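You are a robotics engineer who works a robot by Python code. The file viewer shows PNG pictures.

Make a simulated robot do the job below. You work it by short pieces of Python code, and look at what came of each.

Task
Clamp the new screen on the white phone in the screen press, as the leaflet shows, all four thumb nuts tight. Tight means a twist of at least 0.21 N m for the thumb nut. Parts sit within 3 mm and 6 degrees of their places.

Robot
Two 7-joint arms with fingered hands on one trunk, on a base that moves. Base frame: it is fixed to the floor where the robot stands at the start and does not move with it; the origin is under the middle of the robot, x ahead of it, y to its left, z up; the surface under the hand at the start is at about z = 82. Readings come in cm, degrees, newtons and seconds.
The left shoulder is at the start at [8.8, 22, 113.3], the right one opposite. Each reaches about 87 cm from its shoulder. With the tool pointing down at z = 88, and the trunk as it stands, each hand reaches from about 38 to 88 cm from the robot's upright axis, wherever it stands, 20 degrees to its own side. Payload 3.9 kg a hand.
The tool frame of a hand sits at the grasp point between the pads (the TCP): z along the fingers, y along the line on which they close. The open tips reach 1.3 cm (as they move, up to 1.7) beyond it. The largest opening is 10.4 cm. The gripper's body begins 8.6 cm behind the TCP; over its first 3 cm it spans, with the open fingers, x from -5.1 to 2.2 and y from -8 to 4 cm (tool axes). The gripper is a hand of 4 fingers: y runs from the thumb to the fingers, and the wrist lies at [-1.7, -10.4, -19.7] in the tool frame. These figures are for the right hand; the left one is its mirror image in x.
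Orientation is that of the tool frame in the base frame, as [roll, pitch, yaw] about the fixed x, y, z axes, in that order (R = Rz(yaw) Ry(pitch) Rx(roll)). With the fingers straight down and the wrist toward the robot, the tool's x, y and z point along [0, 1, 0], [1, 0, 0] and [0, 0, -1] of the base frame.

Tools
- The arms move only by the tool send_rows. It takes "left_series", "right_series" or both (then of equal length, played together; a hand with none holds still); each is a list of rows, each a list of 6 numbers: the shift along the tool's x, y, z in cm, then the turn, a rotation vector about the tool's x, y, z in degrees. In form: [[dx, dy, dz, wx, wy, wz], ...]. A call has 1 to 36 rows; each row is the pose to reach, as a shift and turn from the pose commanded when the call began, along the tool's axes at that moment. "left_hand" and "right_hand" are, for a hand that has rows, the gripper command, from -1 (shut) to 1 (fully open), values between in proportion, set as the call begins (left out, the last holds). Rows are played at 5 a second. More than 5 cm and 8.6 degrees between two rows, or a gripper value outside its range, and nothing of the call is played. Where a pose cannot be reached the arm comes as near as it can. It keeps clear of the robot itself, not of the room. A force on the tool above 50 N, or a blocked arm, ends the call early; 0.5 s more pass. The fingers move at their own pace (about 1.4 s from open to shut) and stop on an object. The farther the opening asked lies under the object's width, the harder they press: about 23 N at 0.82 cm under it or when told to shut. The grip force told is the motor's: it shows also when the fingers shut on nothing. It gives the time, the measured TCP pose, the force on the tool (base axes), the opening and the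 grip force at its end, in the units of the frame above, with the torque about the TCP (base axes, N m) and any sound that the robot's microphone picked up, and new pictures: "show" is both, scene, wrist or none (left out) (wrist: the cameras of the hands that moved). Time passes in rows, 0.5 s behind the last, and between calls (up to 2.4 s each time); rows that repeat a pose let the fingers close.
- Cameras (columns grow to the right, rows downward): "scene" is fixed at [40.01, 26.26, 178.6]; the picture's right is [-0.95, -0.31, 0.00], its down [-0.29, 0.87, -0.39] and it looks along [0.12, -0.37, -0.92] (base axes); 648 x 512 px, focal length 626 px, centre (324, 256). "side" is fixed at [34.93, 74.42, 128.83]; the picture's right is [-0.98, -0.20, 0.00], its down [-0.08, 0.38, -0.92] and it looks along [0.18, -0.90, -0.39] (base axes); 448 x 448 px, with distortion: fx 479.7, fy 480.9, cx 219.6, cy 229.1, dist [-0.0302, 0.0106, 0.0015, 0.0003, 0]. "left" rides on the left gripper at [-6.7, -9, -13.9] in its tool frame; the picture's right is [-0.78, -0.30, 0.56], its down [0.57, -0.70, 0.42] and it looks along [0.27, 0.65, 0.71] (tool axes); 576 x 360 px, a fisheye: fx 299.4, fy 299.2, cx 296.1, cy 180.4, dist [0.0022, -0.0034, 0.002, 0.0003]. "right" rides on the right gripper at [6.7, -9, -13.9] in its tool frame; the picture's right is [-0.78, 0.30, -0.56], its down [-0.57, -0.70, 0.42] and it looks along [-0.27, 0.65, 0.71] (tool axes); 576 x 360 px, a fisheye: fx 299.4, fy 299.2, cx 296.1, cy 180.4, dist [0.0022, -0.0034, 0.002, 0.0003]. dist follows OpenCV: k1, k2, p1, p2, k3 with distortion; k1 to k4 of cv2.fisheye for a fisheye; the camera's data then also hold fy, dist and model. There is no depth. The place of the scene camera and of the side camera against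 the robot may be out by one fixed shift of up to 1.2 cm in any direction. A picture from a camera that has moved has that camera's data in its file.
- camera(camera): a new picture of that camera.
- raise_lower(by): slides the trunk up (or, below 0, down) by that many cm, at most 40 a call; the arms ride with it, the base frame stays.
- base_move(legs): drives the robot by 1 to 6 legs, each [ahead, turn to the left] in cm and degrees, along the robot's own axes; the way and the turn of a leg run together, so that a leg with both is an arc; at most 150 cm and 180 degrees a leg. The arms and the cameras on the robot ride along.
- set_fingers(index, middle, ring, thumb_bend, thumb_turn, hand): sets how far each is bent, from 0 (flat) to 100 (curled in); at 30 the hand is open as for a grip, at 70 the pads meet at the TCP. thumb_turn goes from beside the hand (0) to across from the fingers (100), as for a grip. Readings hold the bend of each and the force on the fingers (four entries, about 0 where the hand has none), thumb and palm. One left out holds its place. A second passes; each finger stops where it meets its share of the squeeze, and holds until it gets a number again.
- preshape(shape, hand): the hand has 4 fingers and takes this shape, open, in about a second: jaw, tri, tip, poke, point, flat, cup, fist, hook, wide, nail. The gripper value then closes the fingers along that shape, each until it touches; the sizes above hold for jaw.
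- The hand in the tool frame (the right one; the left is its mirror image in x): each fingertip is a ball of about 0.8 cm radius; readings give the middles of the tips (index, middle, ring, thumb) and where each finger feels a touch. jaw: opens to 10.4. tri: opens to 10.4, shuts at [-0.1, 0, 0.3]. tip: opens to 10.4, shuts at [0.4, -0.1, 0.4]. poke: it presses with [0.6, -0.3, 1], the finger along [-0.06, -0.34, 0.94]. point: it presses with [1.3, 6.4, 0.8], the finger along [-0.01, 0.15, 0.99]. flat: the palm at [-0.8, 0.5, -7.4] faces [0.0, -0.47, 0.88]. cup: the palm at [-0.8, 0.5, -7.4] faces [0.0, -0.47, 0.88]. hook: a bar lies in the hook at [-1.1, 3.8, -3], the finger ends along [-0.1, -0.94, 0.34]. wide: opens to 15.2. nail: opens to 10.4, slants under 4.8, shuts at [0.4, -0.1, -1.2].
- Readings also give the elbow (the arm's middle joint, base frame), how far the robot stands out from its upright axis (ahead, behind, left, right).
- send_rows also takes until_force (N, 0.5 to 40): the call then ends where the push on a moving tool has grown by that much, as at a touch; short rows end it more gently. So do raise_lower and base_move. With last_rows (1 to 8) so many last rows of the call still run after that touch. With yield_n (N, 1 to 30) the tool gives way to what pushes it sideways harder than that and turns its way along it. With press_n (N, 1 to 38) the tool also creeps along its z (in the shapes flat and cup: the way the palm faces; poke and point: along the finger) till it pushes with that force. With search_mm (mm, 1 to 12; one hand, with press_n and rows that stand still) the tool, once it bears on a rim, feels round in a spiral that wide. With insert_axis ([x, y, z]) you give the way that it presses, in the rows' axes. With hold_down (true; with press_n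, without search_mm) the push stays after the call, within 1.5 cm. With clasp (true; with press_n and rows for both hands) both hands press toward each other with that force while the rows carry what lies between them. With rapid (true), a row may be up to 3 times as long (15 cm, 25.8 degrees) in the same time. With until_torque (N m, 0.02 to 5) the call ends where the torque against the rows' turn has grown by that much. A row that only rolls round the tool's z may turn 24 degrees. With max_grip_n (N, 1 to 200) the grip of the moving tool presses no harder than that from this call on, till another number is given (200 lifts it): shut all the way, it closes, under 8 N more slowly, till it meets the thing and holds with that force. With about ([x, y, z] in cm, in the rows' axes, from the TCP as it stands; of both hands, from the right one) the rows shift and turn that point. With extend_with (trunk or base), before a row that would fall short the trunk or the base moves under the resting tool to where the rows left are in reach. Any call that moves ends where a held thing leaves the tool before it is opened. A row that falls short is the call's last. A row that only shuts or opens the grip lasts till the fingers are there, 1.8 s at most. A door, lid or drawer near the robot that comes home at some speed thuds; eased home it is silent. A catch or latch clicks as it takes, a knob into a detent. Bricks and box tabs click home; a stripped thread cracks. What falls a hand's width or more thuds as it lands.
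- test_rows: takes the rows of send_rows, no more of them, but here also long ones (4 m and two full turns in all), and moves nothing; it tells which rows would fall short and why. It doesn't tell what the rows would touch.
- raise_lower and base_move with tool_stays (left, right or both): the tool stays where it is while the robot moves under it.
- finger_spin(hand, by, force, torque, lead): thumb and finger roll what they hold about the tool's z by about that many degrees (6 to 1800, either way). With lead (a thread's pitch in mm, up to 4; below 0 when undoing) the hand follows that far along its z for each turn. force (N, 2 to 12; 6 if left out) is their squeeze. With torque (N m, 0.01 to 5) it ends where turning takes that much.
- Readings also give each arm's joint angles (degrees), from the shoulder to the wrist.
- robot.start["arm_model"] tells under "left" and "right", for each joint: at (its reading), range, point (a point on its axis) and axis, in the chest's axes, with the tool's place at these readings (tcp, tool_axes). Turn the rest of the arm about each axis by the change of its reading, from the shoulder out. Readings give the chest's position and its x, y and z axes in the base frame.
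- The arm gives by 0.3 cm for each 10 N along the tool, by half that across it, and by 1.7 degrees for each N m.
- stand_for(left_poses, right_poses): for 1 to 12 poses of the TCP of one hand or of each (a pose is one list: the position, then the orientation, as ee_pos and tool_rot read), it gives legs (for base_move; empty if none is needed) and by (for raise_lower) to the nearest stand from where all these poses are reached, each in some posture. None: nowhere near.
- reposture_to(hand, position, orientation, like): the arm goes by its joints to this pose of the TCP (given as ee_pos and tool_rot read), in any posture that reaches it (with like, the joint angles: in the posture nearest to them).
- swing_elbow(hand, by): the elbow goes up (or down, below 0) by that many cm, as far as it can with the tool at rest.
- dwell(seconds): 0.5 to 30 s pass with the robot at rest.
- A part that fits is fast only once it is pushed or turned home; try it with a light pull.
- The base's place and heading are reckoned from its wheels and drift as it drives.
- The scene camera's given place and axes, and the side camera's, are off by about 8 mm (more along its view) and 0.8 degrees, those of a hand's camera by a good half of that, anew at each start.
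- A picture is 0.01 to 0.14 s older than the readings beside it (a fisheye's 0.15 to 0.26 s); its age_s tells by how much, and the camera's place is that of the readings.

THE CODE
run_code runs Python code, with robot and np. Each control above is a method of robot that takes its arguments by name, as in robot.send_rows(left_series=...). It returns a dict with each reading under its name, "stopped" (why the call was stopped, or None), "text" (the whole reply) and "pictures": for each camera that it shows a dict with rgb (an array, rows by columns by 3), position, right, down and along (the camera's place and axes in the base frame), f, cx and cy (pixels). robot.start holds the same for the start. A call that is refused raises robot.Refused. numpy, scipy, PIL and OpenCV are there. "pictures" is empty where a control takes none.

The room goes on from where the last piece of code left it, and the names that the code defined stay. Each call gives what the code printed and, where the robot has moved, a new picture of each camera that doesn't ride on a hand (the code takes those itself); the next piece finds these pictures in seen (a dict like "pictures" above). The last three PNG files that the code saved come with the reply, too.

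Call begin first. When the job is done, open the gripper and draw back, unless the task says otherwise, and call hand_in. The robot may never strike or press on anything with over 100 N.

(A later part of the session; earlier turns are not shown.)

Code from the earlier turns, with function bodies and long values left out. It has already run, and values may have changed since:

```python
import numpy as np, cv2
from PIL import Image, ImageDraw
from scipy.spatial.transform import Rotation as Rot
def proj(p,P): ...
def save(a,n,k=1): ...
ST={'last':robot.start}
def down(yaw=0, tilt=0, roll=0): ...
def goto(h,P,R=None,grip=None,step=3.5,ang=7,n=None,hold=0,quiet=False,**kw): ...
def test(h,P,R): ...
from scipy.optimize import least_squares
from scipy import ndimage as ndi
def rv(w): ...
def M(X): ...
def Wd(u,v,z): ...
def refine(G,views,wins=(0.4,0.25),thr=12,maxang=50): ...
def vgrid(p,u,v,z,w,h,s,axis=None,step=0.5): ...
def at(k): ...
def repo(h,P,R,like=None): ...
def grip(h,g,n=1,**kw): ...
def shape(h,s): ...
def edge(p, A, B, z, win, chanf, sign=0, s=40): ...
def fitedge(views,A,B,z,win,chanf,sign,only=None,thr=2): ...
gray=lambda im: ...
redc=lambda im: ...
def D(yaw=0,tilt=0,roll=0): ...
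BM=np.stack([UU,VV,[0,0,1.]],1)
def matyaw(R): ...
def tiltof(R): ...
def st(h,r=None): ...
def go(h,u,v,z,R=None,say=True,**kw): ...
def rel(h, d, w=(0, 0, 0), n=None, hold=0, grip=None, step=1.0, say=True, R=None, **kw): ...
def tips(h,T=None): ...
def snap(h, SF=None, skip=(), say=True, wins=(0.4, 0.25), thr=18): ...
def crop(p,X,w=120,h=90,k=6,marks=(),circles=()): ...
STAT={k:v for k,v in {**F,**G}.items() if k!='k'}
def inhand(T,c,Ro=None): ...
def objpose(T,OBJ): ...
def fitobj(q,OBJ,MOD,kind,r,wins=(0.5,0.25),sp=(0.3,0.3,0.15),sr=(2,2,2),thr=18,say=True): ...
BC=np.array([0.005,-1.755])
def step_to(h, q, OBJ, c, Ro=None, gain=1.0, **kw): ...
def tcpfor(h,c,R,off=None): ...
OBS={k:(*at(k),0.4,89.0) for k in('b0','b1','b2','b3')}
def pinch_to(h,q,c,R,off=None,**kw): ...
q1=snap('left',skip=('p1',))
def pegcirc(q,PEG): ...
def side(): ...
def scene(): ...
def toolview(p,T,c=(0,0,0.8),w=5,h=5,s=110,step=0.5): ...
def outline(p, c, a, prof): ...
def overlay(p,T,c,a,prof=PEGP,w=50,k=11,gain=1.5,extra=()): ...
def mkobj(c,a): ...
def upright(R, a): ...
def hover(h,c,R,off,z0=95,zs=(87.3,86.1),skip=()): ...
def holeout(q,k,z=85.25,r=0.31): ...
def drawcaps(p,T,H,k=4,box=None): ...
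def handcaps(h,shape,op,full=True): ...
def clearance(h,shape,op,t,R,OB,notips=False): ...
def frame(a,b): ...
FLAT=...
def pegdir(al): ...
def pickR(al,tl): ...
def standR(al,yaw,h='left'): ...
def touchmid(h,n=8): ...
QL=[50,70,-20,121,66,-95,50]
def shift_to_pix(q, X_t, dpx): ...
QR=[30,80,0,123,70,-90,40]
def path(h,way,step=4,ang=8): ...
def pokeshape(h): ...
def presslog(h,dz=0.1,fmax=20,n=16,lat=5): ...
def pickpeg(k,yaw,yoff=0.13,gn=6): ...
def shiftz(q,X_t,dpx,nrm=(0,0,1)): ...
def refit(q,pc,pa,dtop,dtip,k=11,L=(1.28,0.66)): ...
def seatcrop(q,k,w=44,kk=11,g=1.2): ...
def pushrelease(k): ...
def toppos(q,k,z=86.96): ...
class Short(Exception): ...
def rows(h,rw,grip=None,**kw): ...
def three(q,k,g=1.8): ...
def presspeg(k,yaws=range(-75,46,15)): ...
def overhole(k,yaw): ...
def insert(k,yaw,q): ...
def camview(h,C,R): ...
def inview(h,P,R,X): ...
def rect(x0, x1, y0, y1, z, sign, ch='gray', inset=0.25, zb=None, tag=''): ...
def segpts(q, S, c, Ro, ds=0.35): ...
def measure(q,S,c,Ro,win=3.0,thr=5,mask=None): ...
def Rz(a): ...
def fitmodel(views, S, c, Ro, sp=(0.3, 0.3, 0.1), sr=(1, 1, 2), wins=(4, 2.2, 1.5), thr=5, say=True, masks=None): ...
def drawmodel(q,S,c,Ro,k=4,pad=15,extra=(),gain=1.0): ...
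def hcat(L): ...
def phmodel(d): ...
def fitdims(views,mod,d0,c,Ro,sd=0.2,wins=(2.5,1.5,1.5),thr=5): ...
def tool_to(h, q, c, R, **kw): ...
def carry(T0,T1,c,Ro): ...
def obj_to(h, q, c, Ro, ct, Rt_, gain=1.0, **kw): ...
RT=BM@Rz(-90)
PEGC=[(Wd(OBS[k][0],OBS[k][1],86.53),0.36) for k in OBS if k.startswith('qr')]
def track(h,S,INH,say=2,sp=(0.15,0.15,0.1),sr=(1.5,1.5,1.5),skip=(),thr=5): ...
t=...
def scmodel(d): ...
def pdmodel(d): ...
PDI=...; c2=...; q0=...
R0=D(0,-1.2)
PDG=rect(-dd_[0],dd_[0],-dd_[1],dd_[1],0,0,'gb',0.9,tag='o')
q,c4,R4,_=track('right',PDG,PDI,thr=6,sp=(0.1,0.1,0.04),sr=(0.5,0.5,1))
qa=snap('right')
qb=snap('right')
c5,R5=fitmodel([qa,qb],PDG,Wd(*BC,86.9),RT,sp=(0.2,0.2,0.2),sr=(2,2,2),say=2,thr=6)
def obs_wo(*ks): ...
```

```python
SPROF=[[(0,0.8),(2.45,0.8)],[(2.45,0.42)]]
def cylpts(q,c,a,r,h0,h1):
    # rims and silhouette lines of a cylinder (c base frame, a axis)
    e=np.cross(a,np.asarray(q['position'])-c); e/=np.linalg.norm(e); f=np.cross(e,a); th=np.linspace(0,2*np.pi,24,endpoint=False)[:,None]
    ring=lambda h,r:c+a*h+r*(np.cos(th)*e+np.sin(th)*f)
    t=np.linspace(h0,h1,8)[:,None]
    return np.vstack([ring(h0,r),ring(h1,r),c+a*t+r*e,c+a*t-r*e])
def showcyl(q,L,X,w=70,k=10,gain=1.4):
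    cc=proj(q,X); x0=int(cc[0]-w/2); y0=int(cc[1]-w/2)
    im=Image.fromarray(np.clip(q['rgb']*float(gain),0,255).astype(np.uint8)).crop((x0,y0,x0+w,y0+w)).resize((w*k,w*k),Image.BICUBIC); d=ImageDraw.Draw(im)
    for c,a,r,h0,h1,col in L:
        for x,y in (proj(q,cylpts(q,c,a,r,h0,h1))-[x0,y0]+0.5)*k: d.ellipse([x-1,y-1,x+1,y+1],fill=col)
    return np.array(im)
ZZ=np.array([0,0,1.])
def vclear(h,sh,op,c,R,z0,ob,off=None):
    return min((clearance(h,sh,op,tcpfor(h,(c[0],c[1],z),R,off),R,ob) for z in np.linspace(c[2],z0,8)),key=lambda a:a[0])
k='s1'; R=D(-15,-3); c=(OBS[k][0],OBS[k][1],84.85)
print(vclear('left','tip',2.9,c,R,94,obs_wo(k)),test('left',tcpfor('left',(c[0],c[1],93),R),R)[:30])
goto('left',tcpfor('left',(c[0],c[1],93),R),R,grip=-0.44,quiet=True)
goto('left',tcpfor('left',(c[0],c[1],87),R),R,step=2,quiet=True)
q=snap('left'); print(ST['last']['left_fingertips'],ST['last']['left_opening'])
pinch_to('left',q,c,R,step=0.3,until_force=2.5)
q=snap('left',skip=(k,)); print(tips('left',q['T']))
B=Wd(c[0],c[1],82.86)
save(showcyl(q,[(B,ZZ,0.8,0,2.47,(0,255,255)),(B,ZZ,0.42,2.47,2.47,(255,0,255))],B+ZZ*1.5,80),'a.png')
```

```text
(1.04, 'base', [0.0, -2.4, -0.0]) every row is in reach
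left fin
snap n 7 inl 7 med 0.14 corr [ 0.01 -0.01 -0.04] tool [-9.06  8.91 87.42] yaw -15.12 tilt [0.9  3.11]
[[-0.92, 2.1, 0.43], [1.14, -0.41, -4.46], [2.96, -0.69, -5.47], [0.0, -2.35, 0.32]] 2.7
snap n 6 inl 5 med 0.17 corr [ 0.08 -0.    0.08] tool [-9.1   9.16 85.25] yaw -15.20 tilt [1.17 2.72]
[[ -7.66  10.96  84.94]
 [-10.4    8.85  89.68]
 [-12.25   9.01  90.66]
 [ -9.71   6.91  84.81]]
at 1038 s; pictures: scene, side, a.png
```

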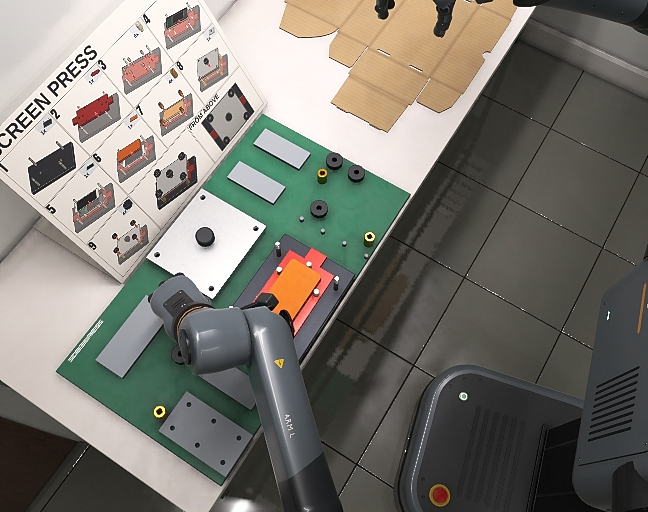

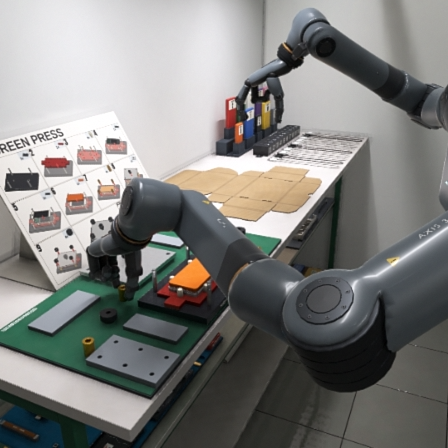

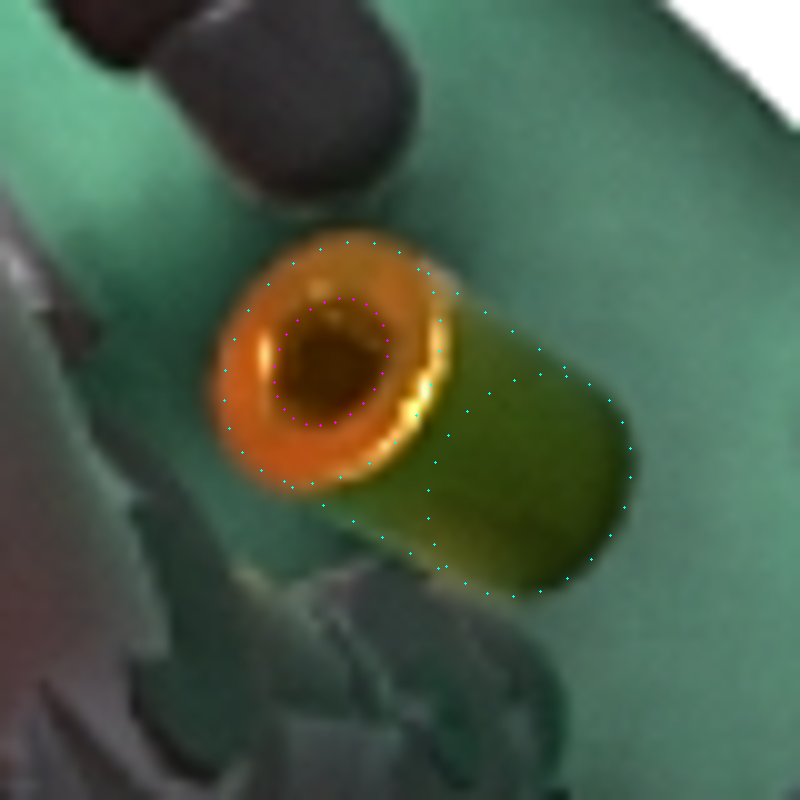

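```python
src='''
def cylmodel(q,c,a,d,n=16):
    # d=(r,H,rh): returns points, outward directions, tags
    r,H,rh=d; e=np.cross(a,np.asarray(q['position'])-c); e/=np.linalg.norm(e); f=np.cross(e,a)   # f: toward the camera
    P=[];N=[];T=[];G=[]
    def arc(h,r,t0,t1,n,tag):
        for t in np.linspace(t0,t1,n):
            u=np.cos(t)*f+np.sin(t)*e; P.append(c+a*h+r*u); N.append(u); T.append(np.cross(a,u)); G.append(tag)
    arc(H,r,1.75,2*np.pi-1.75,n,'far'); arc(H,r,-1.3,1.3,n//2,'near'); arc(0,r,-1.4,1.4,n,'bot'); arc(H,rh,-1.5,1.5,n//2,'hole')
    for s in(1,-1):
        for h in np.linspace(0.1*H,0.9*H,max(3,int(H*4))): P.append(c+a*h+s*r*e); N.append(s*e); T.append(a); G.append('s%+d'%s)
    return np.array(P),np.array(N),np.array(T),np.array(G)
def edgefind(q,P,N,T,win,thr=4,mask=None):
    im=q['rgb'].astype(np.float32); uv=proj(q,P); tn=proj(q,P+0.02*T)-uv; tn/=np.linalg.norm(tn,axis=1,keepdims=True)+1e-9
    nn=np.stack([-tn[:,1],tn[:,0]],1); nn*=np.sign(np.sum(nn*(proj(q,P+0.02*N)-uv),1))[:,None]
    ts=np.arange(-win-1,win+1.01,0.25); U=uv.copy(); ok=np.zeros(len(P),bool)
    for j in range(len(P)):
        if mask is not None and mask[int(np.clip(uv[j,1],0,359)),int(np.clip(uv[j,0],0,575))]: continue
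        pr=np.stack([np.mean([ndi.map_coordinates(im[...,ch],(uv[j]+s*tn[j]+ts[:,None]*nn[j]).T[::-1],order=1) for s in(-0.7,0,0.7)],0) for ch in range(3)],1)
        g=np.linalg.norm(ndi.gaussian_filter1d(pr,2,axis=0,order=1,mode='nearest'),axis=1)*4
        k=4+g[4:-4].argmax()
        if g[k]<thr or k in(4,len(g)-5): continue
        U[j]=uv[j]+nn[j]*(ts[k]+0.25*0.5*(g[k-1]-g[k+1])/(g[k-1]-2*g[k]+g[k+1]-1e-9)); ok[j]=True
    return U,nn,ok
def fitcyl(views,c,a,d,sp=(0.2,0.2,0.03),sr=3,sd=1e-3,wins=(3,2,1.5),use=('far','bot','s+1','s-1','hole'),say=True,hp=None,thr=4):
    # c: middle of the bottom; turned about the height hp (the pinch)
    d=np.array(d,float); hp=d[1]*0.8 if hp is None else hp; x=np.zeros(8)
    def f(x):
        a2=rv(BM@np.r_[x[3:5],0])@a; return c+a*hp+BM@x[:3]-a2*hp,a2,d+x[5:]
    for w in wins:
        A=[]
        for q in views:
            P,N,T,G=cylmodel(q,*f(x)); U,nn,ok=edgefind(q,P,N,T,w,thr); ok&=np.isin(G,use); A.append((q,U,nn,ok,G))
        err=lambda x:[np.sum((U-proj(q,cylmodel(q,*f(x))[0]))*nn,1)[ok] for q,U,nn,ok,G in A]
        def res(x):
            e=np.concatenate(err(x))/0.35; return np.r_[np.sign(e)*np.sqrt(np.log1p(e**2))*0.7,x[:3]/sp,x[3:5]/sr,x[5:]/sd]
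        s=least_squares(res,x); x=s.x
    cc,aa,dd=f(x)
    if say:
        print('cyl bottom',M(cc),'top',M(cc+aa*dd[1]),'lean',np.degrees((BM.T@aa)[:2]),'dims',dd,'sd',np.sqrt(np.diag(np.linalg.inv(s.jac.T@s.jac)))[:5])
        for (q,U,nn,ok,G),e in zip(A,err(x)): print('    ',' '.join('%s:%.2f(%d)'%(g,np.median(e[G[ok]==g]),np.sum(G[ok]==g)) for g in np.unique(G[ok])))
    return cc,aa,dd
'''
open('lib9.py','w').write(src); exec(src)
cc,aa,dd=fitcyl([q],B,ZZ,(0.8,2.47,0.45),sp=(0.2,0.2,0.01),sr=0.05,sd=0.1); qpre=q
grip('left',-1,6,max_grip_n=6); st('left'); print(ST['last']['left_fingertips'])
q0=snap('left',skip=(k,)); c1,a1,_=fitcyl([q0],cc,aa,dd,sp=(0.2,0.2,0.02))
SI=(q0['T'][1].T@(c1-q0['T'][0]),q0['T'][1].T@a1); print(SI)
rel('left',(0,0,1.5),step=0.4)
q1=snap('left',skip=(k,)); t,R_=q1['T']; c2,a2,_=fitcyl([q1],t+R_@SI[0],R_@SI[1],dd); print(R_.T@(c2-t),R_.T@a2)
save(hcat([showcyl(qq,[(c_,a_,dd[0],0,dd[1],(0,255,255)),(c_,a_,dd[2],dd[1],dd[1],(255,0,255))],c_+ZZ*1.5,64,8) for qq,c_,a_ in[(qpre,cc,aa),(q0,c1,a1),(q1,c2,a2)]]),'a.png')
```

```text
Traceback (most recent call last):
  File "code141", line 45, in <module>
    cc,aa,dd=fitcyl([q],B,ZZ,(0.8,2.47,0.45),sp=(0.2,0.2,0.01),sr=0.05,sd=0.1); qpre=q
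             ~~~~~~^^^^^^^^^^^^^^^^^^^^^^^^^^^^^^^^^^^^^^^^^^^^^^^^^^^^^^^^^^^
ValueError: operands could not be broadcast together with shapes (66,2) (68,2)
at 1038 s; pictures: none, as the robot has not moved
```

```python
src=src.replace("max(3,int(H*4))","9"); open('lib9.py','w').write(src); exec(src)
cc,aa,dd=fitcyl([q],B,ZZ,(0.8,2.47,0.45),sp=(0.2,0.2,0.01),sr=0.05,sd=0.1); qpre=q
grip('left',-1,6,max_grip_n=6); st('left'); print(ST['last']['left_fingertips'])
q0=snap('left',skip=(k,)); c1,a1,_=fitcyl([q0],cc,aa,dd,sp=(0.2,0.2,0.02))
SI=(q0['T'][1].T@(c1-q0['T'][0]),q0['T'][1].T@a1); print(SI)
rel('left',(0,0,1.5),step=0.4)
q1=snap('left',skip=(k,)); t,R_=q1['T']; c2,a2,_=fitcyl([q1],t+R_@SI[0],R_@SI[1],dd); print(R_.T@(c2-t),R_.T@a2)
save(hcat([showcyl(qq,[(c_,a_,dd[0],0,dd[1],(0,255,255)),(c_,a_,dd[2],dd[1],dd[1],(255,0,255))],c_+ZZ*1.5,64,8) for qq,c_,a_ in[(qpre,cc,aa),(q0,c1,a1),(q1,c2,a2)]]),'a.png')
```

```text
cyl bottom [-8.66  8.94 82.86] top [-8.66  8.94 85.35] lean [0. 0.] dims [0.84 2.49 0.45] sd [0.01 0.02 0.01 0.05 0.05]
     bot:-0.00(15) far:0.06(16) hole:0.02(8) s+1:-0.29(9) s-1:0.12(7)
left uvz [-9.2   9.15 85.21] yaw -15.1 tilt [1.17 2.79] F [0.09 0.1  0.32] T [ 0.03 -0.02 -0.02] open 0.84 grip 6.3 [6.4, 0.0, 0.1, 0.1, 6.4, 0.0] stop None
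[[-0.77, 1.17, 0.47], [1.11, -0.25, -5.61], [3.04, -0.52, -6.4], [0.09, -1.5, 0.25]]
snap n 6 inl 5 med 0.20 corr [0.08 0.01 0.09] tool [-9.11  9.17 85.26] yaw -15.18 tilt [1.17 2.72]
cyl bottom [-8.78  8.87 82.86] top [-8.77  8.84 85.35] lean [ 0.34 -0.75] dims [0.84 2.49 0.45] sd [0.01 0.02 0.02 0.65 0.54]
     bot:0.04(14) far:0.09(14) hole:0.23(8) s+1:-0.39(8) s-1:0.65(5)
(array([-0.38, -0.32,  2.39]), array([-0.02,  0.04, -1.  ]))
left uvz [-9.18  9.2  86.64] yaw -15.1 tilt [1.17 2.79] F [ 0.83  0.41 -0.1 ] T [ 0.06 -0.03 -0.03] open 0.84 grip 6.3 [6.4, 0.0, 0.1, 0.1, 6.4, 0.0] stop None
snap n 6 inl 6 med 0.11 corr [ 0.01 -0.04  0.04] tool [-9.13  9.22 86.76] yaw -15.18 tilt [1.17 2.73]
cyl bottom [-8.78  8.92 84.35] top [-8.76  8.88 86.84] lean [ 0.64 -1.1 ] dims [0.84 2.49 0.45] sd [0.01 0.03 0.03 0.75 0.58]
     bot:0.05(15) far:-0.21(15) hole:-0.15(7) s+1:-0.78(9) s-1:0.26(6)
[-0.39 -0.32  2.4 ] [-0.02  0.04 -1.  ]
at 1042 s; pictures: scene, side, a.png
```

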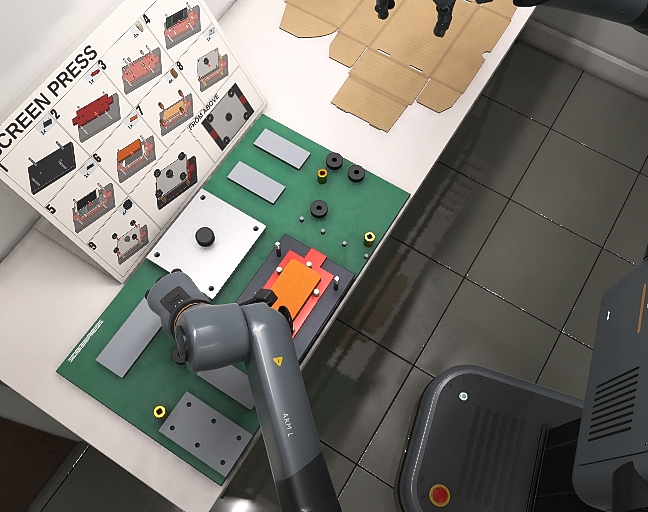

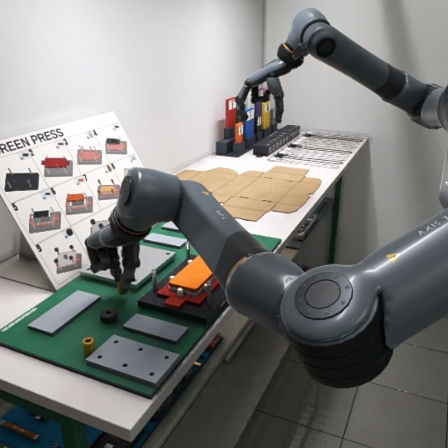

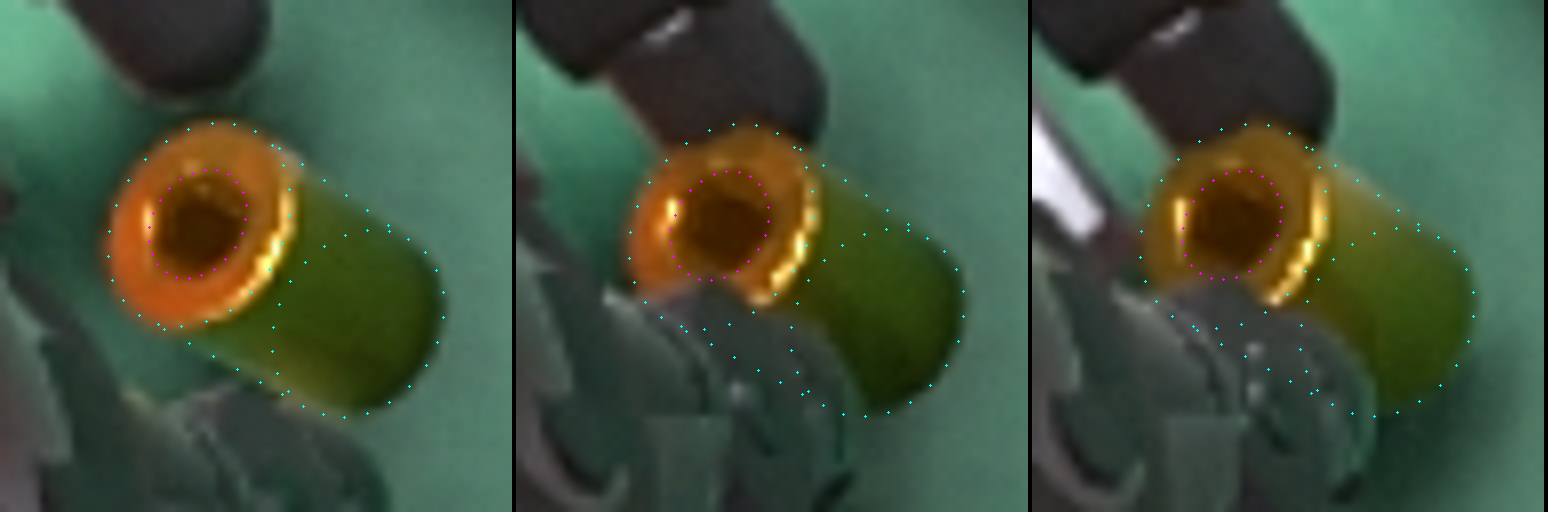

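```python
for k_ in('s1',): STAT.pop(k_,None); OBS.pop(k_,None)
def stud(k,z=89.0): return np.array([OBS[k][0],OBS[k][1],z])
def cyl_pose_for(SI,b,R): return Wd(*b)-R@SI[0]
def trackcyl(h,SI,d,skip=(),**kw):
    q=snap(h,skip=skip); t,R=q['T']; c,a,_=fitcyl([q],t+R@SI[0],R@SI[1],d,**kw); print('   in hand',R.T@(c-t),np.degrees((R.T@a)[:2])); return q,c,a
def showpair(q,c,a,d,k,w=84,kk=8):
    return showcyl(q,[(c,a,d[0],0,d[1],(0,255,255)),(c,a,d[2],d[1],d[1],(255,0,255)),(Wd(*stud(k,87.5)),ZZ,0.39,0,1.5,(255,255,0))],(c+a*1.0+Wd(*stud(k,88.5)))/2,w,kk)
SD_=dd.copy()
rel('left',(0,0,6.5),step=1.5)
R=D(-65,-3)
goto('left',cyl_pose_for(SI,stud('b0',91),R),R,step=2,quiet=True)
q,c2,a2=trackcyl('left',SI,SD_); print(q['used']); i1=showpair(q,c2,a2,SD_,'b0',100,7)
def cyl_to(h,q,c,a,b,up=True,**kw):
    t,R=q['T']; w=np.cross(a,ZZ) if up else np.zeros(3); dR=Rot.from_rotvec(w).as_matrix(); t2=Wd(*b)+dR@(t-c)
    return rel(h,M(t2)-M(t),np.degrees(BM.T@w),R=R,**kw)
cyl_to('left',q,c2,a2,stud('b0',89.35),up=False,step=0.3,until_force=2.5)
q,c2,a2=trackcyl('left',SI,SD_,skip=('b0',)); print(stud('b0'))
save(hcat([i1,showpair(q,c2,a2,SD_,'b0')]),'a.png'); save(crop(side(),Wd(*stud('b0')),50,50,12),'b.png')
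```

```text
left uvz [-9.17  9.34 93.27] yaw -15.1 tilt [0.68 2.51] F [ 0.46  0.21 -1.  ] T [ 0.02 -0.03  0.03] open 0.77 grip 5.5 [6.5, 0.1, 0.2, 0.0, 6.6, 0.1] stop None
snap n 5 inl 5 med 0.07 corr [0.01 0.   0.02] tool [-6.    3.95 93.41] yaw -64.94 tilt [3.03 1.22]
cyl bottom [-5.98  3.5  91.01] top [-5.97  3.45 93.49] lean [ 0.2  -1.16] dims [0.84 2.49 0.45] sd [0.02 0.02 0.03 0.57 0.56]
     bot:-0.04(15) far:-0.20(14) hole:-0.20(7) s+1:0.16(8) s-1:-0.17(5)
   in hand [-0.41 -0.32  2.39] [-1.31  2.95]
{'g0': np.float64(0.3), 'g1': np.float64(0.0), 'g2': np.float64(0.1), 't1': np.float64(0.1), 'b2': np.float64(0.0)}
left uvz [-6.25  4.25 91.74] yaw -64.9 tilt [2.89 1.13] F [ 0.17 -0.27 -0.6 ] T [-0.01 -0.02  0.01] open 0.92 grip 6.0 [6.7, 0.0, 0.0, 0.0, 6.7, 0.0] stop None
snap n 5 inl 5 med 0.10 corr [ 0.02 -0.08 -0.  ] tool [-6.17  4.08 91.79] yaw -64.91 tilt [2.96 1.2 ]
cyl bottom [-6.18  3.64 89.39] top [-6.14  3.57 91.87] lean [ 0.87 -1.59] dims [0.84 2.49 0.45] sd [0.02 0.02 0.03 0.55 0.59]
     bot:-0.03(15) far:-0.20(14) hole:-0.09(7) s+1:-0.02(8) s-1:0.03(4)
   in hand [-0.39 -0.33  2.39] [-1.97  3.3 ]
[-6.19  3.66 89.  ]
at 1048 s; pictures: scene, side, a.png, b.png
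```

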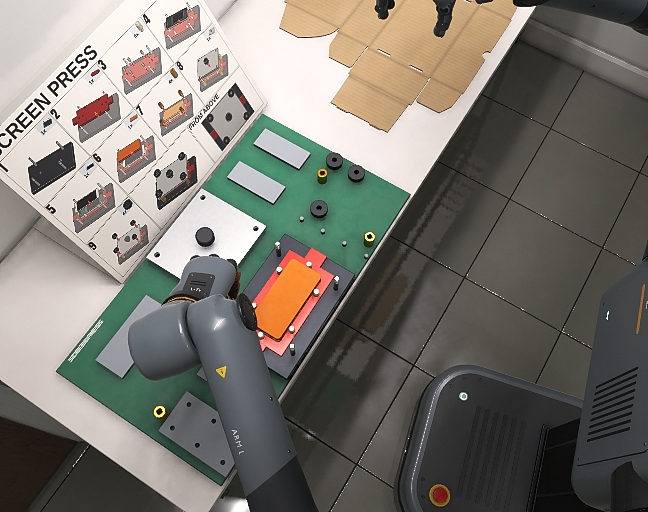

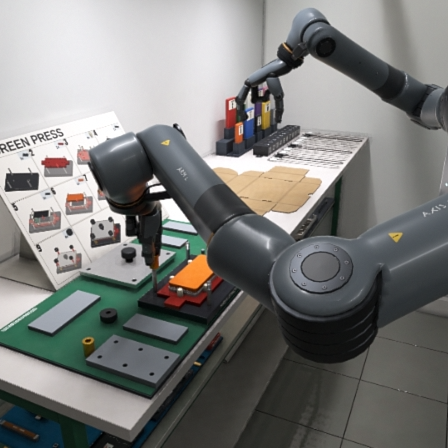

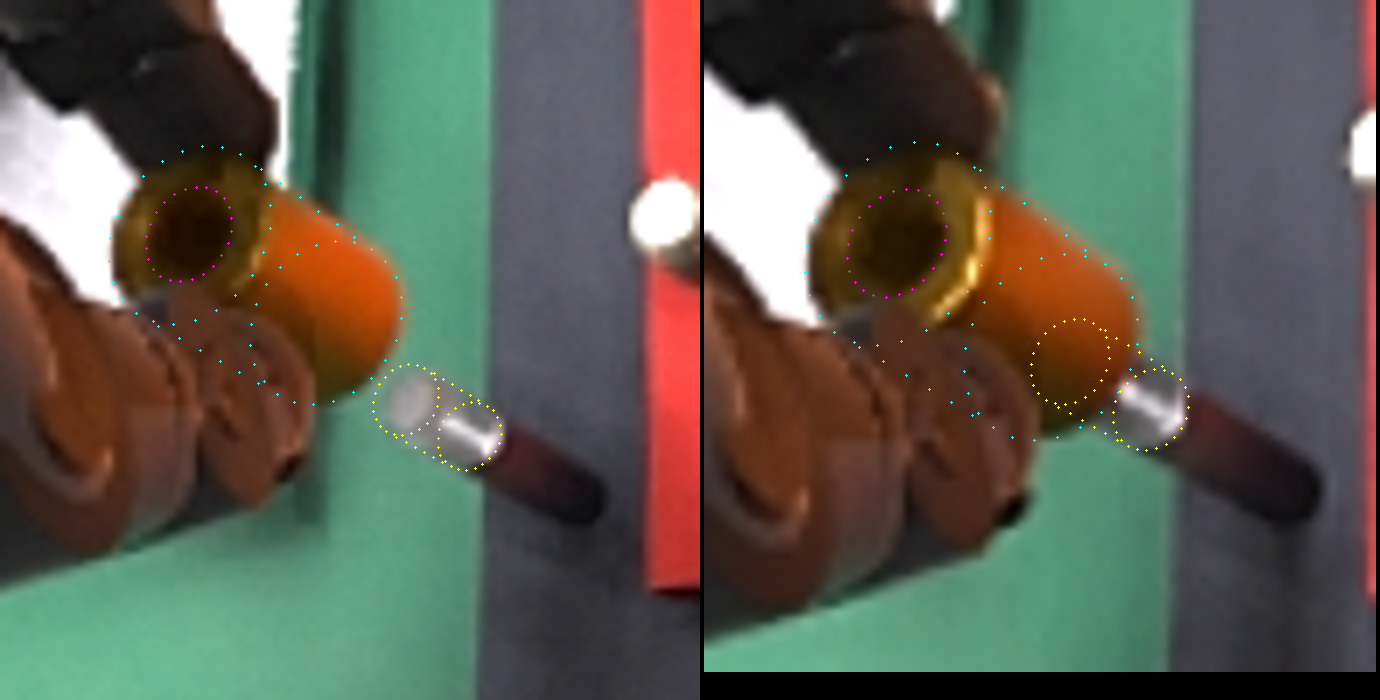

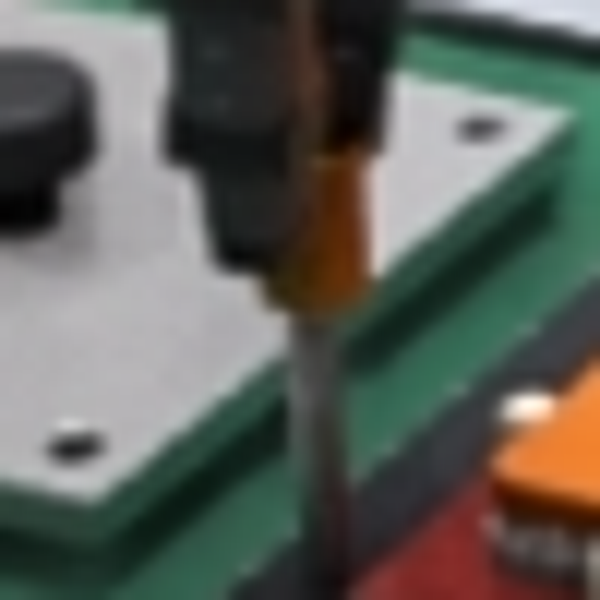

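```python
r=cyl_to('left',q,c2,a2,stud('b0',88.0),up=False,step=0.06,until_force=2.5)
q,c2,a2=trackcyl('left',SI,SD_,skip=('b0',))
save(showpair(q,c2,a2,SD_,'b0'),'a.png')
```

```text
left uvz [-6.33  4.19 90.25] yaw -64.9 tilt [3.02 1.09] F [0.05 0.22 0.2 ] T [-0.   -0.03 -0.01] open 0.92 grip 5.8 [6.7, 0.1, 0.1, 0.0, 6.6, 0.1] stop None
snap n 5 inl 5 med 0.11 corr [ 0.03 -0.05  0.04] tool [-6.22  4.15 90.32] yaw -64.91 tilt [3.02 1.19]
cyl bottom [-6.22  3.72 87.91] top [-6.2   3.64 90.4 ] lean [ 0.41 -1.75] dims [0.84 2.49 0.45] sd [0.02 0.02 0.03 0.56 0.62]
     bot:-0.04(15) far:-0.28(16) hole:-0.13(7) s+1:-0.06(9) s-1:-0.30(3)
   in hand [-0.39 -0.32  2.4 ] [-1.96  2.87]
at 1054 s; pictures: scene, side, a.png
```

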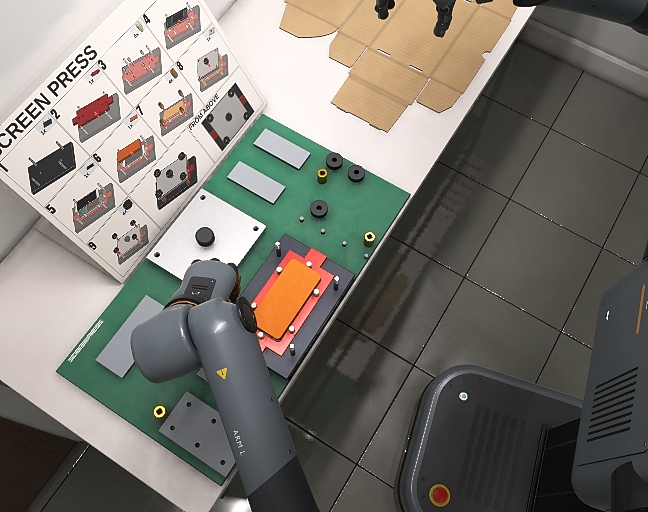

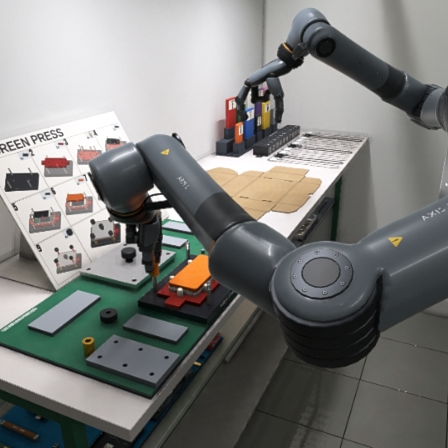

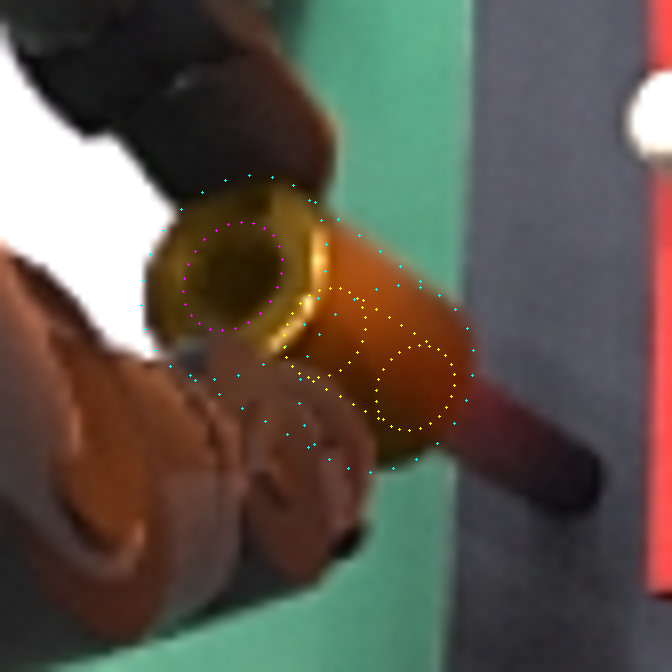

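```python
r=cyl_to('left',q,c2,a2,stud('b0',84.38),up=False,step=0.15,until_force=3.5)
q,c2,a2=trackcyl('left',SI,SD_,skip=('b0',)); i1=showpair(q,c2,a2,SD_,'b0')
if M(c2)[2]<85.3:
    grip('left',-0.46,3); st('left')
    rel('left',(0,0,5.5),step=0.5,until_force=3)
    q=snap('left'); c3,a3,_=fitcyl([q],Wd(*stud('b0',84.45)),ZZ,SD_,sp=(0.03,0.03,0.2),sr=1,use=('far','bot','s+1','s-1'))
    save(hcat([i1,showpair(q,c3,a3,SD_,'b0')]),'a.png')
else: save(i1,'a.png')
```

```text
left uvz [-6.18  4.14 86.96] yaw -64.9 tilt [3.02 1.09] F [-0.58  0.27 -0.3 ] T [-0.    0.02 -0.01] open 0.93 grip 6.3 [7.3, 0.1, 0.0, 0.0, 6.7, 0.0] stop None
snap n 5 inl 5 med 0.08 corr [ 0.    0.   -0.03] tool [-6.22  4.08 86.86] yaw -64.90 tilt [2.99 1.16]
cyl bottom [-6.24  3.65 84.45] top [-6.23  3.56 86.93] lean [ 0.21 -1.97] dims [0.84 2.49 0.45] sd [0.02 0.02 0.03 0.87 0.87]
     bot:-0.05(9) far:-0.18(11) hole:-0.24(6) s+1:-0.03(8) s-1:-0.05(4)
   in hand [-0.37 -0.34  2.39] [-2.09  2.56]
left uvz [-6.2   4.14 87.  ] yaw -64.9 tilt [2.98 1.18] F [ 0.17  0.22 -0.32] T [-0.02  0.01 -0.02] open 2.73 grip 0.0 [0.0, 0.0, 0.0, 0.0, 0.0, 0.1] stop None
left uvz [-6.32  4.08 92.37] yaw -64.9 tilt [2.98 1.18] F [-0.44 -0.31 -0.8 ] T [ 0.03 -0.01  0.03] open 2.73 grip 0.0 [0.0, 0.0, 0.1, 0.0, 0.0, 0.0] stop None
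snap n 6 inl 6 med 0.15 corr [ 0.06 -0.03 -0.02] tool [-6.24  4.05 92.36] yaw -64.90 tilt [2.95 1.22]
cyl bottom [-6.21  3.66 84.37] top [-6.21  3.67 86.86] lean [0.08 0.3 ] dims [0.84 2.49 0.45] sd [0.02 0.02 0.05 0.64 0.57]
     bot:-0.03(13) far:-0.02(15) s+1:-0.13(7) s-1:-0.03(8)
at 1065 s; pictures: scene, side, a.png
```

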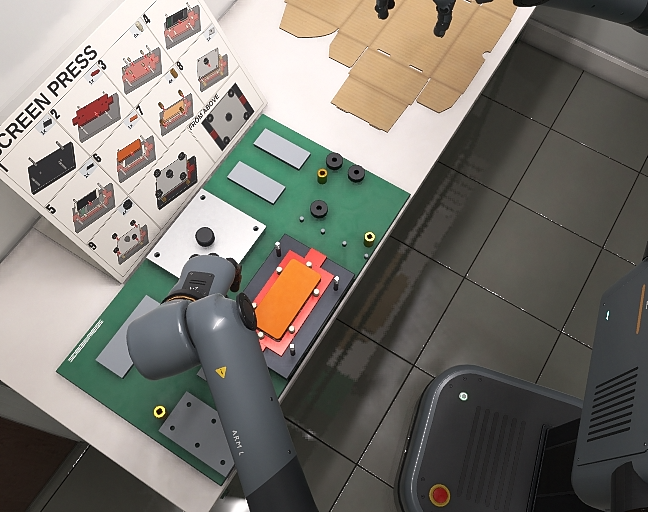

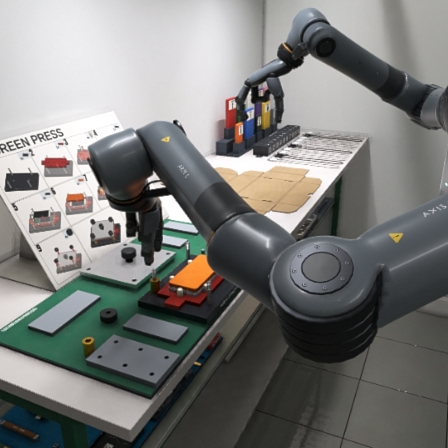

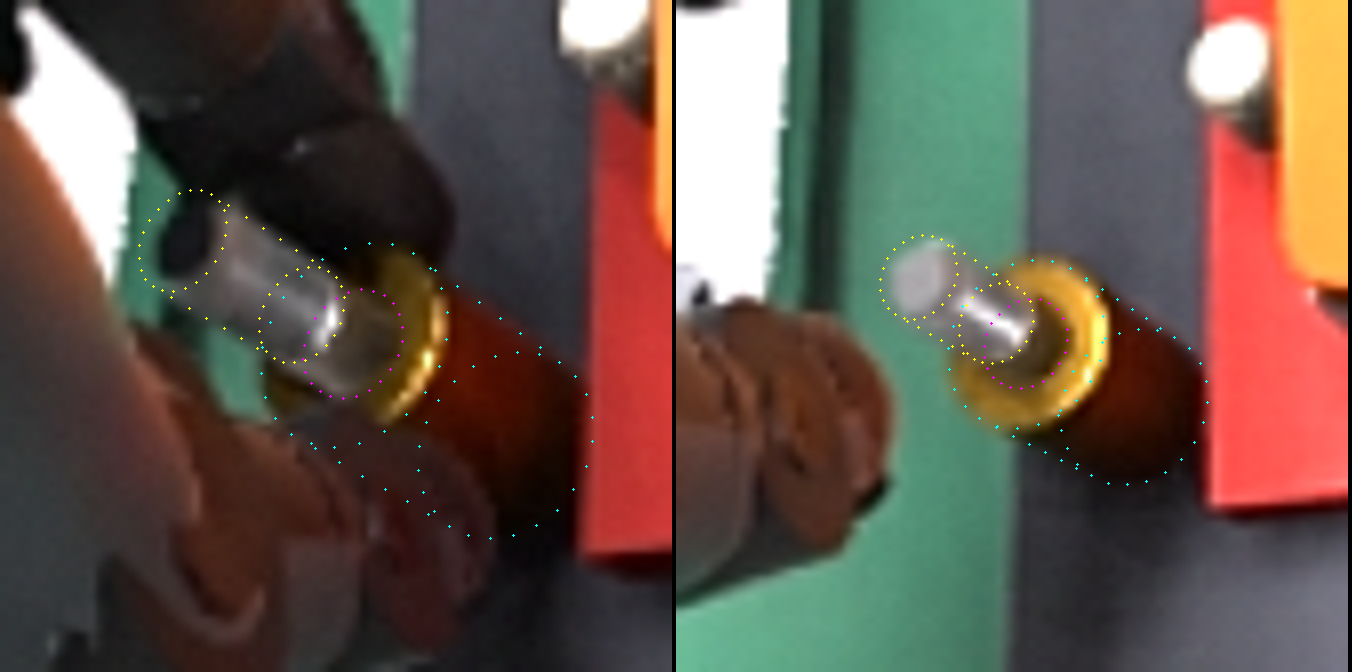

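```python
OBS['sl_b0']=(OBS['b0'][0],OBS['b0'][1],0.85,86.9)
SOFF=np.array([-0.37,-0.18,0.38])
def reach(h,P,R):
    t=test(h,P,R)
    if 'every row' not in t: raise Short(t[:400])
def picksleeve(k,yaw,z=84.8):
    R=D(yaw,-3); c=(OBS[k][0],OBS[k][1],z); cl=vclear('left','tip',2.8,c,R,93,obs_wo(k),SOFF); print('clear',cl); assert cl[0]>0.3
    P=tcpfor('left',(c[0],c[1],92.5),R,SOFF); reach('left',P,R); goto('left',P,R,grip=-0.44,quiet=True)
    P=tcpfor('left',(c[0],c[1],87),R,SOFF); reach('left',P,R); goto('left',P,R,step=2,quiet=True)
    q=snap('left'); r=pinch_to('left',q,c,R,SOFF,step=0.3,until_force=2.5); assert not r['stopped']
    q=snap('left',skip=(k,)); cc,aa,_=fitcyl([q],Wd(c[0],c[1],82.86),ZZ,SD_,sp=(0.2,0.2,0.01),sr=0.05)
    grip('left',-1,6,max_grip_n=6); st('left')
    q0=snap('left',skip=(k,)); c1,a1,_=fitcyl([q0],cc,aa,SD_,sp=(0.2,0.2,0.02)); SI=(q0['T'][1].T@(c1-q0['T'][0]),q0['T'][1].T@a1); print(SI)
    STAT.pop(k,None); OBS.pop(k,None)
    rel('left',(0,0,1.5),step=0.4,say=False); rel('left',(0,0,6.6),step=1.5)
    return SI,showcyl(q0,[(c1,a1,SD_[0],0,SD_[1],(0,255,255))],c1+ZZ*1.5,70,8)
def oversleeve(SI,b,yaw):
    R=D(yaw,-3); P=cyl_pose_for(SI,stud(b,91),R); reach('left',P,R); goto('left',P,R,step=2.5,quiet=True)
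    q,c2,a2=trackcyl('left',SI,SD_); i1=showpair(q,c2,a2,SD_,b,100,6)
    cyl_to('left',q,c2,a2,stud(b,89.35),up=False,step=0.3,until_force=2.5)
    q,c2,a2=trackcyl('left',SI,SD_,skip=(b,)); print('stud',stud(b))
    return q,c2,a2,hcat([i1,showpair(q,c2,a2,SD_,b,84,7)])
def putsleeve(SI,b,q,c2,a2):
    r=cyl_to('left',q,c2,a2,stud(b,88.0),up=False,step=0.06,until_force=2.5)
    q,c2,a2=trackcyl('left',SI,SD_,skip=(b,))
    if r['stopped'] or M(c2)[2]>88.3: return False,showpair(q,c2,a2,SD_,b)
    r=cyl_to('left',q,c2,a2,stud(b,84.4),up=False,step=0.15,until_force=3.5)
    q,c2,a2=trackcyl('left',SI,SD_,skip=(b,)); i1=showpair(q,c2,a2,SD_,b,84,7)
    if M(c2)[2]>85.3: return False,i1
    grip('left',-0.46,3); rel('left',(0,0,5.5),step=0.5,until_force=3)
    q=snap('left'); c3,a3,_=fitcyl([q],Wd(*stud(b,84.42)),ZZ,SD_,sp=(0.03,0.03,0.2),sr=1,use=('far','bot','s+1','s-1'))
    OBS['sl_'+b]=(OBS[b][0],OBS[b][1],0.85,86.9)
    return True,hcat([i1,showpair(q,c3,a3,SD_,b,84,7)])
SI,i0=picksleeve('s0',-78)
q,c2,a2,im=oversleeve(SI,'b2',-85)
save(hcat([i0,im]),'a.png')
```

```text
clear (0.68, 'rack', [0.0, -2.3, 0.3])
snap n 8 inl 7 med 0.13 corr [-0.03  0.04  0.03] tool [-23.71   4.69  87.15] yaw -77.99 tilt [2.79 0.82]
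snap n 6 inl 6 med 0.14 corr [ 0.02 -0.07  0.01] tool [-23.76   4.76  85.27] yaw -77.99 tilt [3.07 0.35]
cyl bottom [-23.81   4.43  82.86] top [-23.81   4.43  85.35] lean [0. 0.] dims [0.84 2.49 0.45] sd [0.01 0.01 0.01 0.05 0.05]
     bot:0.14(12) far:0.03(16) hole:-0.41(8) s+1:0.53(9) s-1:0.10(9)
left uvz [-23.81   4.93  85.22] yaw -77.9 tilt [3.09 0.36] F [-0.07  0.19  0.1 ] T [ 0.02 -0.01  0.02] open 1.12 grip 3.3 [2.8, 0.0, 0.0, 0.0, 2.9, 0.0] stop None
snap n 6 inl 6 med 0.16 corr [ 0.03 -0.07  0.01] tool [-23.73   4.77  85.28] yaw -77.99 tilt [3.08 0.35]
cyl bottom [-23.86   4.36  82.86] top [-23.87   4.48  85.35] lean [-0.14  2.66] dims [0.84 2.49 0.45] sd [0.02 0.02 0.02 0.84 0.67]
     bot:0.06(8) far:-0.01(16) hole:-0.11(7) s+1:0.21(9) s-1:-0.34(4)
(array([-0.37, -0.34,  2.41]), array([ 0.04,  0.06, -1.  ]))
left uvz [-23.81   4.92  93.33] yaw -77.9 tilt [2.9  0.31] F [-0.05 -0.22 -1.6 ] T [-0.03 -0.02  0.02] open 1.12 grip 3.0 [2.9, 0.0, 0.0, 0.1, 2.8, 0.1] stop None
snap n 2 inl 2 med 0.15 corr [0.07 0.02 0.04] tool [-5.89 -6.96 93.41] yaw -85.15 tilt [3.05 0.27]
cyl bottom [-6.06 -7.39 90.99] top [-6.1  -7.21 93.48] lean [-0.94  4.2 ] dims [0.84 2.49 0.45] sd [0.03 0.02 0.03 0.8  0.96]
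     bot:0.20(14) far:-0.01(15) hole:0.07(6) s+1:-0.45(9) s-1:-0.64(2)
   in hand [-0.41 -0.33  2.4 ] [4.28 2.48]
left uvz [-6.11 -6.63 91.81] yaw -85.0 tilt [2.99 0.26] F [-0.87  0.2  -0.4 ] T [0.   0.03 0.  ] open 1.15 grip 3.7 [3.0, 0.0, 0.0, 0.1, 3.0, 0.0] stop None
snap n 1 inl 1 med 0.08 corr [ 0.01 -0.04 -0.01] tool [-6.14 -6.76 91.79] yaw -85.08 tilt [3.03 0.23]
cyl bottom [-6.33 -7.13 89.36] top [-6.31 -7.09 91.85] lean [0.49 0.8 ] dims [0.84 2.49 0.45] sd [0.03 0.02 0.03 0.67 0.78]
     bot:-0.05(14) far:-0.13(15) hole:-0.69(4) s+1:-0.01(8) s-1:0.19(3)
   in hand [-0.35 -0.35  2.41] [0.72 3.6 ]
stud [-6.22 -7.15 89.  ]
at 1080 s; pictures: scene, side, a.png
```

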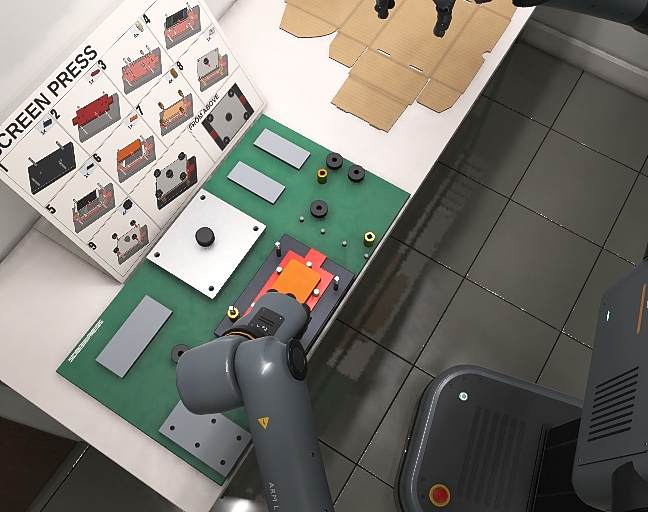

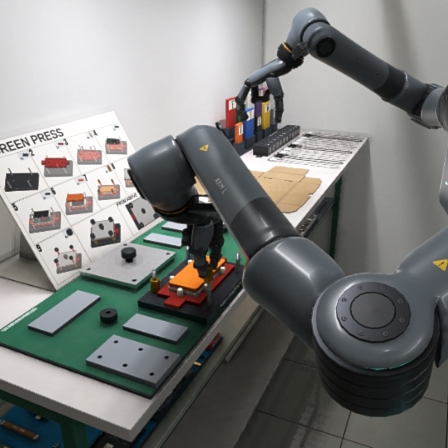

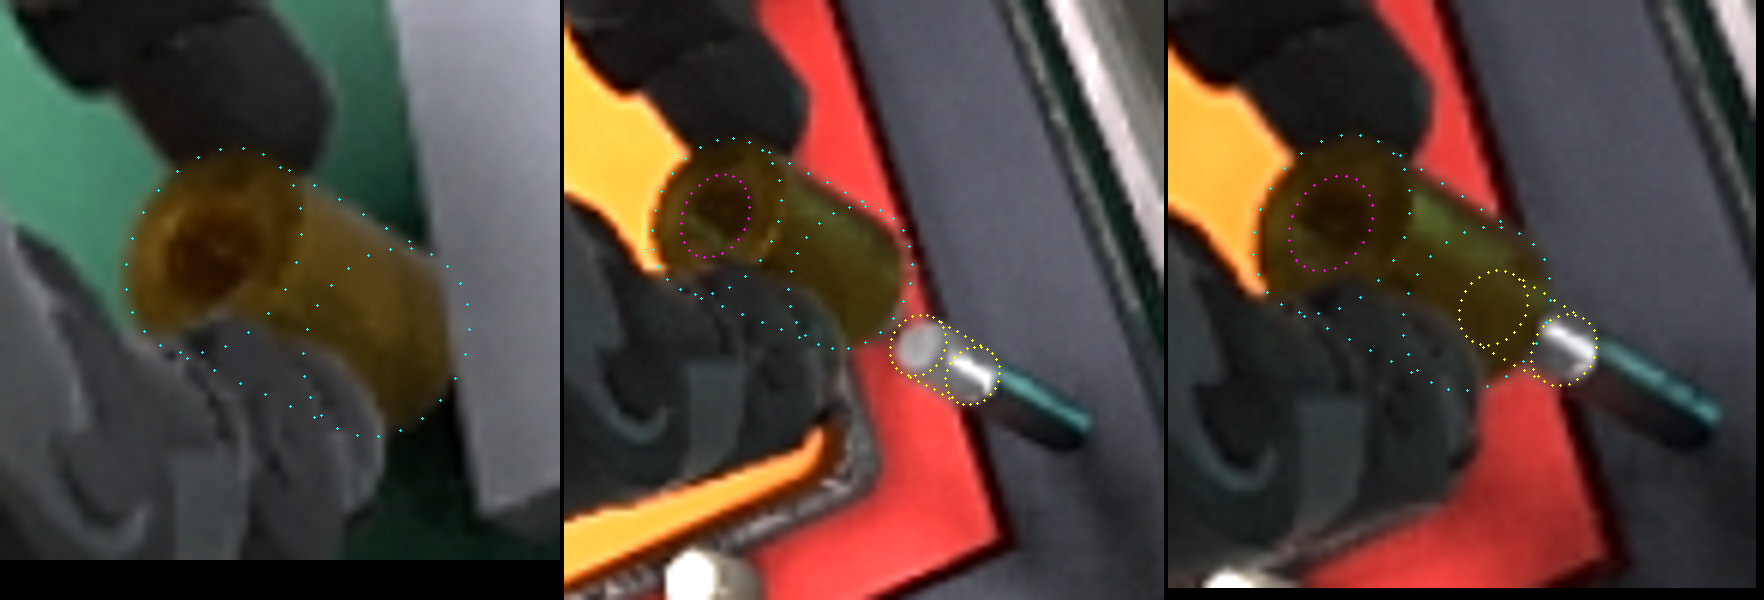

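```python
for k_ in [k for k in OBS if k.startswith('qr')]: STAT['p'+k_]=[Wd(OBS[k_][0],OBS[k_][1],86.5),'blue',0.42]
q,c2,a2=trackcyl('left',SI,SD_,skip=('b2',)); print(q['used'])
SI=(q['T'][1].T@(c2-q['T'][0]),q['T'][1].T@a2)
cyl_to('left',q,c2,a2,stud('b2',89.25),up=False,step=0.1,until_force=2.5)
q,c2,a2=trackcyl('left',SI,SD_,skip=('b2',)); print(q['used'])
save(hcat([showpair(q,c2,a2,SD_,'b2'),cv2.resize(q['rgb'],None,fx=1.8,fy=1.8)]),'a.png')
```

```text
snap n 1 inl 1 med 0.07 corr [ 0.01 -0.03 -0.  ] tool [-6.14 -6.76 91.81] yaw -85.07 tilt [3.04 0.24]
cyl bottom [-6.32 -7.09 89.38] top [-6.32 -7.04 91.87] lean [0.14 1.21] dims [0.84 2.49 0.45] sd [0.02 0.02 0.03 0.62 0.78]
     bot:-0.06(13) far:-0.17(15) hole:-0.18(5) s+1:0.03(8) s-1:0.14(4)
   in hand [-0.32 -0.34  2.41] [1.17 3.28]
{'g2': np.float64(0.1)}
left uvz [-6.   -6.66 91.68] yaw -85.0 tilt [2.99 0.26] F [-0.   -0.41 -1.6 ] T [-0.05  0.01  0.  ] open 1.14 grip 3.2 [2.8, 0.0, 0.1, 0.0, 2.8, 0.1] stop None
snap n 1 inl 1 med 0.24 corr [ 0.02 -0.08 -0.01] tool [-5.98 -6.71 91.7 ] yaw -85.12 tilt [2.99 0.2 ]
cyl bottom [-6.16 -7.03 89.26] top [-6.14 -6.99 91.75] lean [0.54 0.85] dims [0.84 2.49 0.45] sd [0.02 0.02 0.03 0.63 0.77]
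     bot:-0.11(14) far:-0.26(15) hole:-0.17(5) s+1:0.09(9) s-1:-0.69(4)
   in hand [-0.3  -0.33  2.42] [0.75 3.6 ]
{'g2': np.float64(0.2)}
at 1082 s; pictures: scene, side, a.png
```

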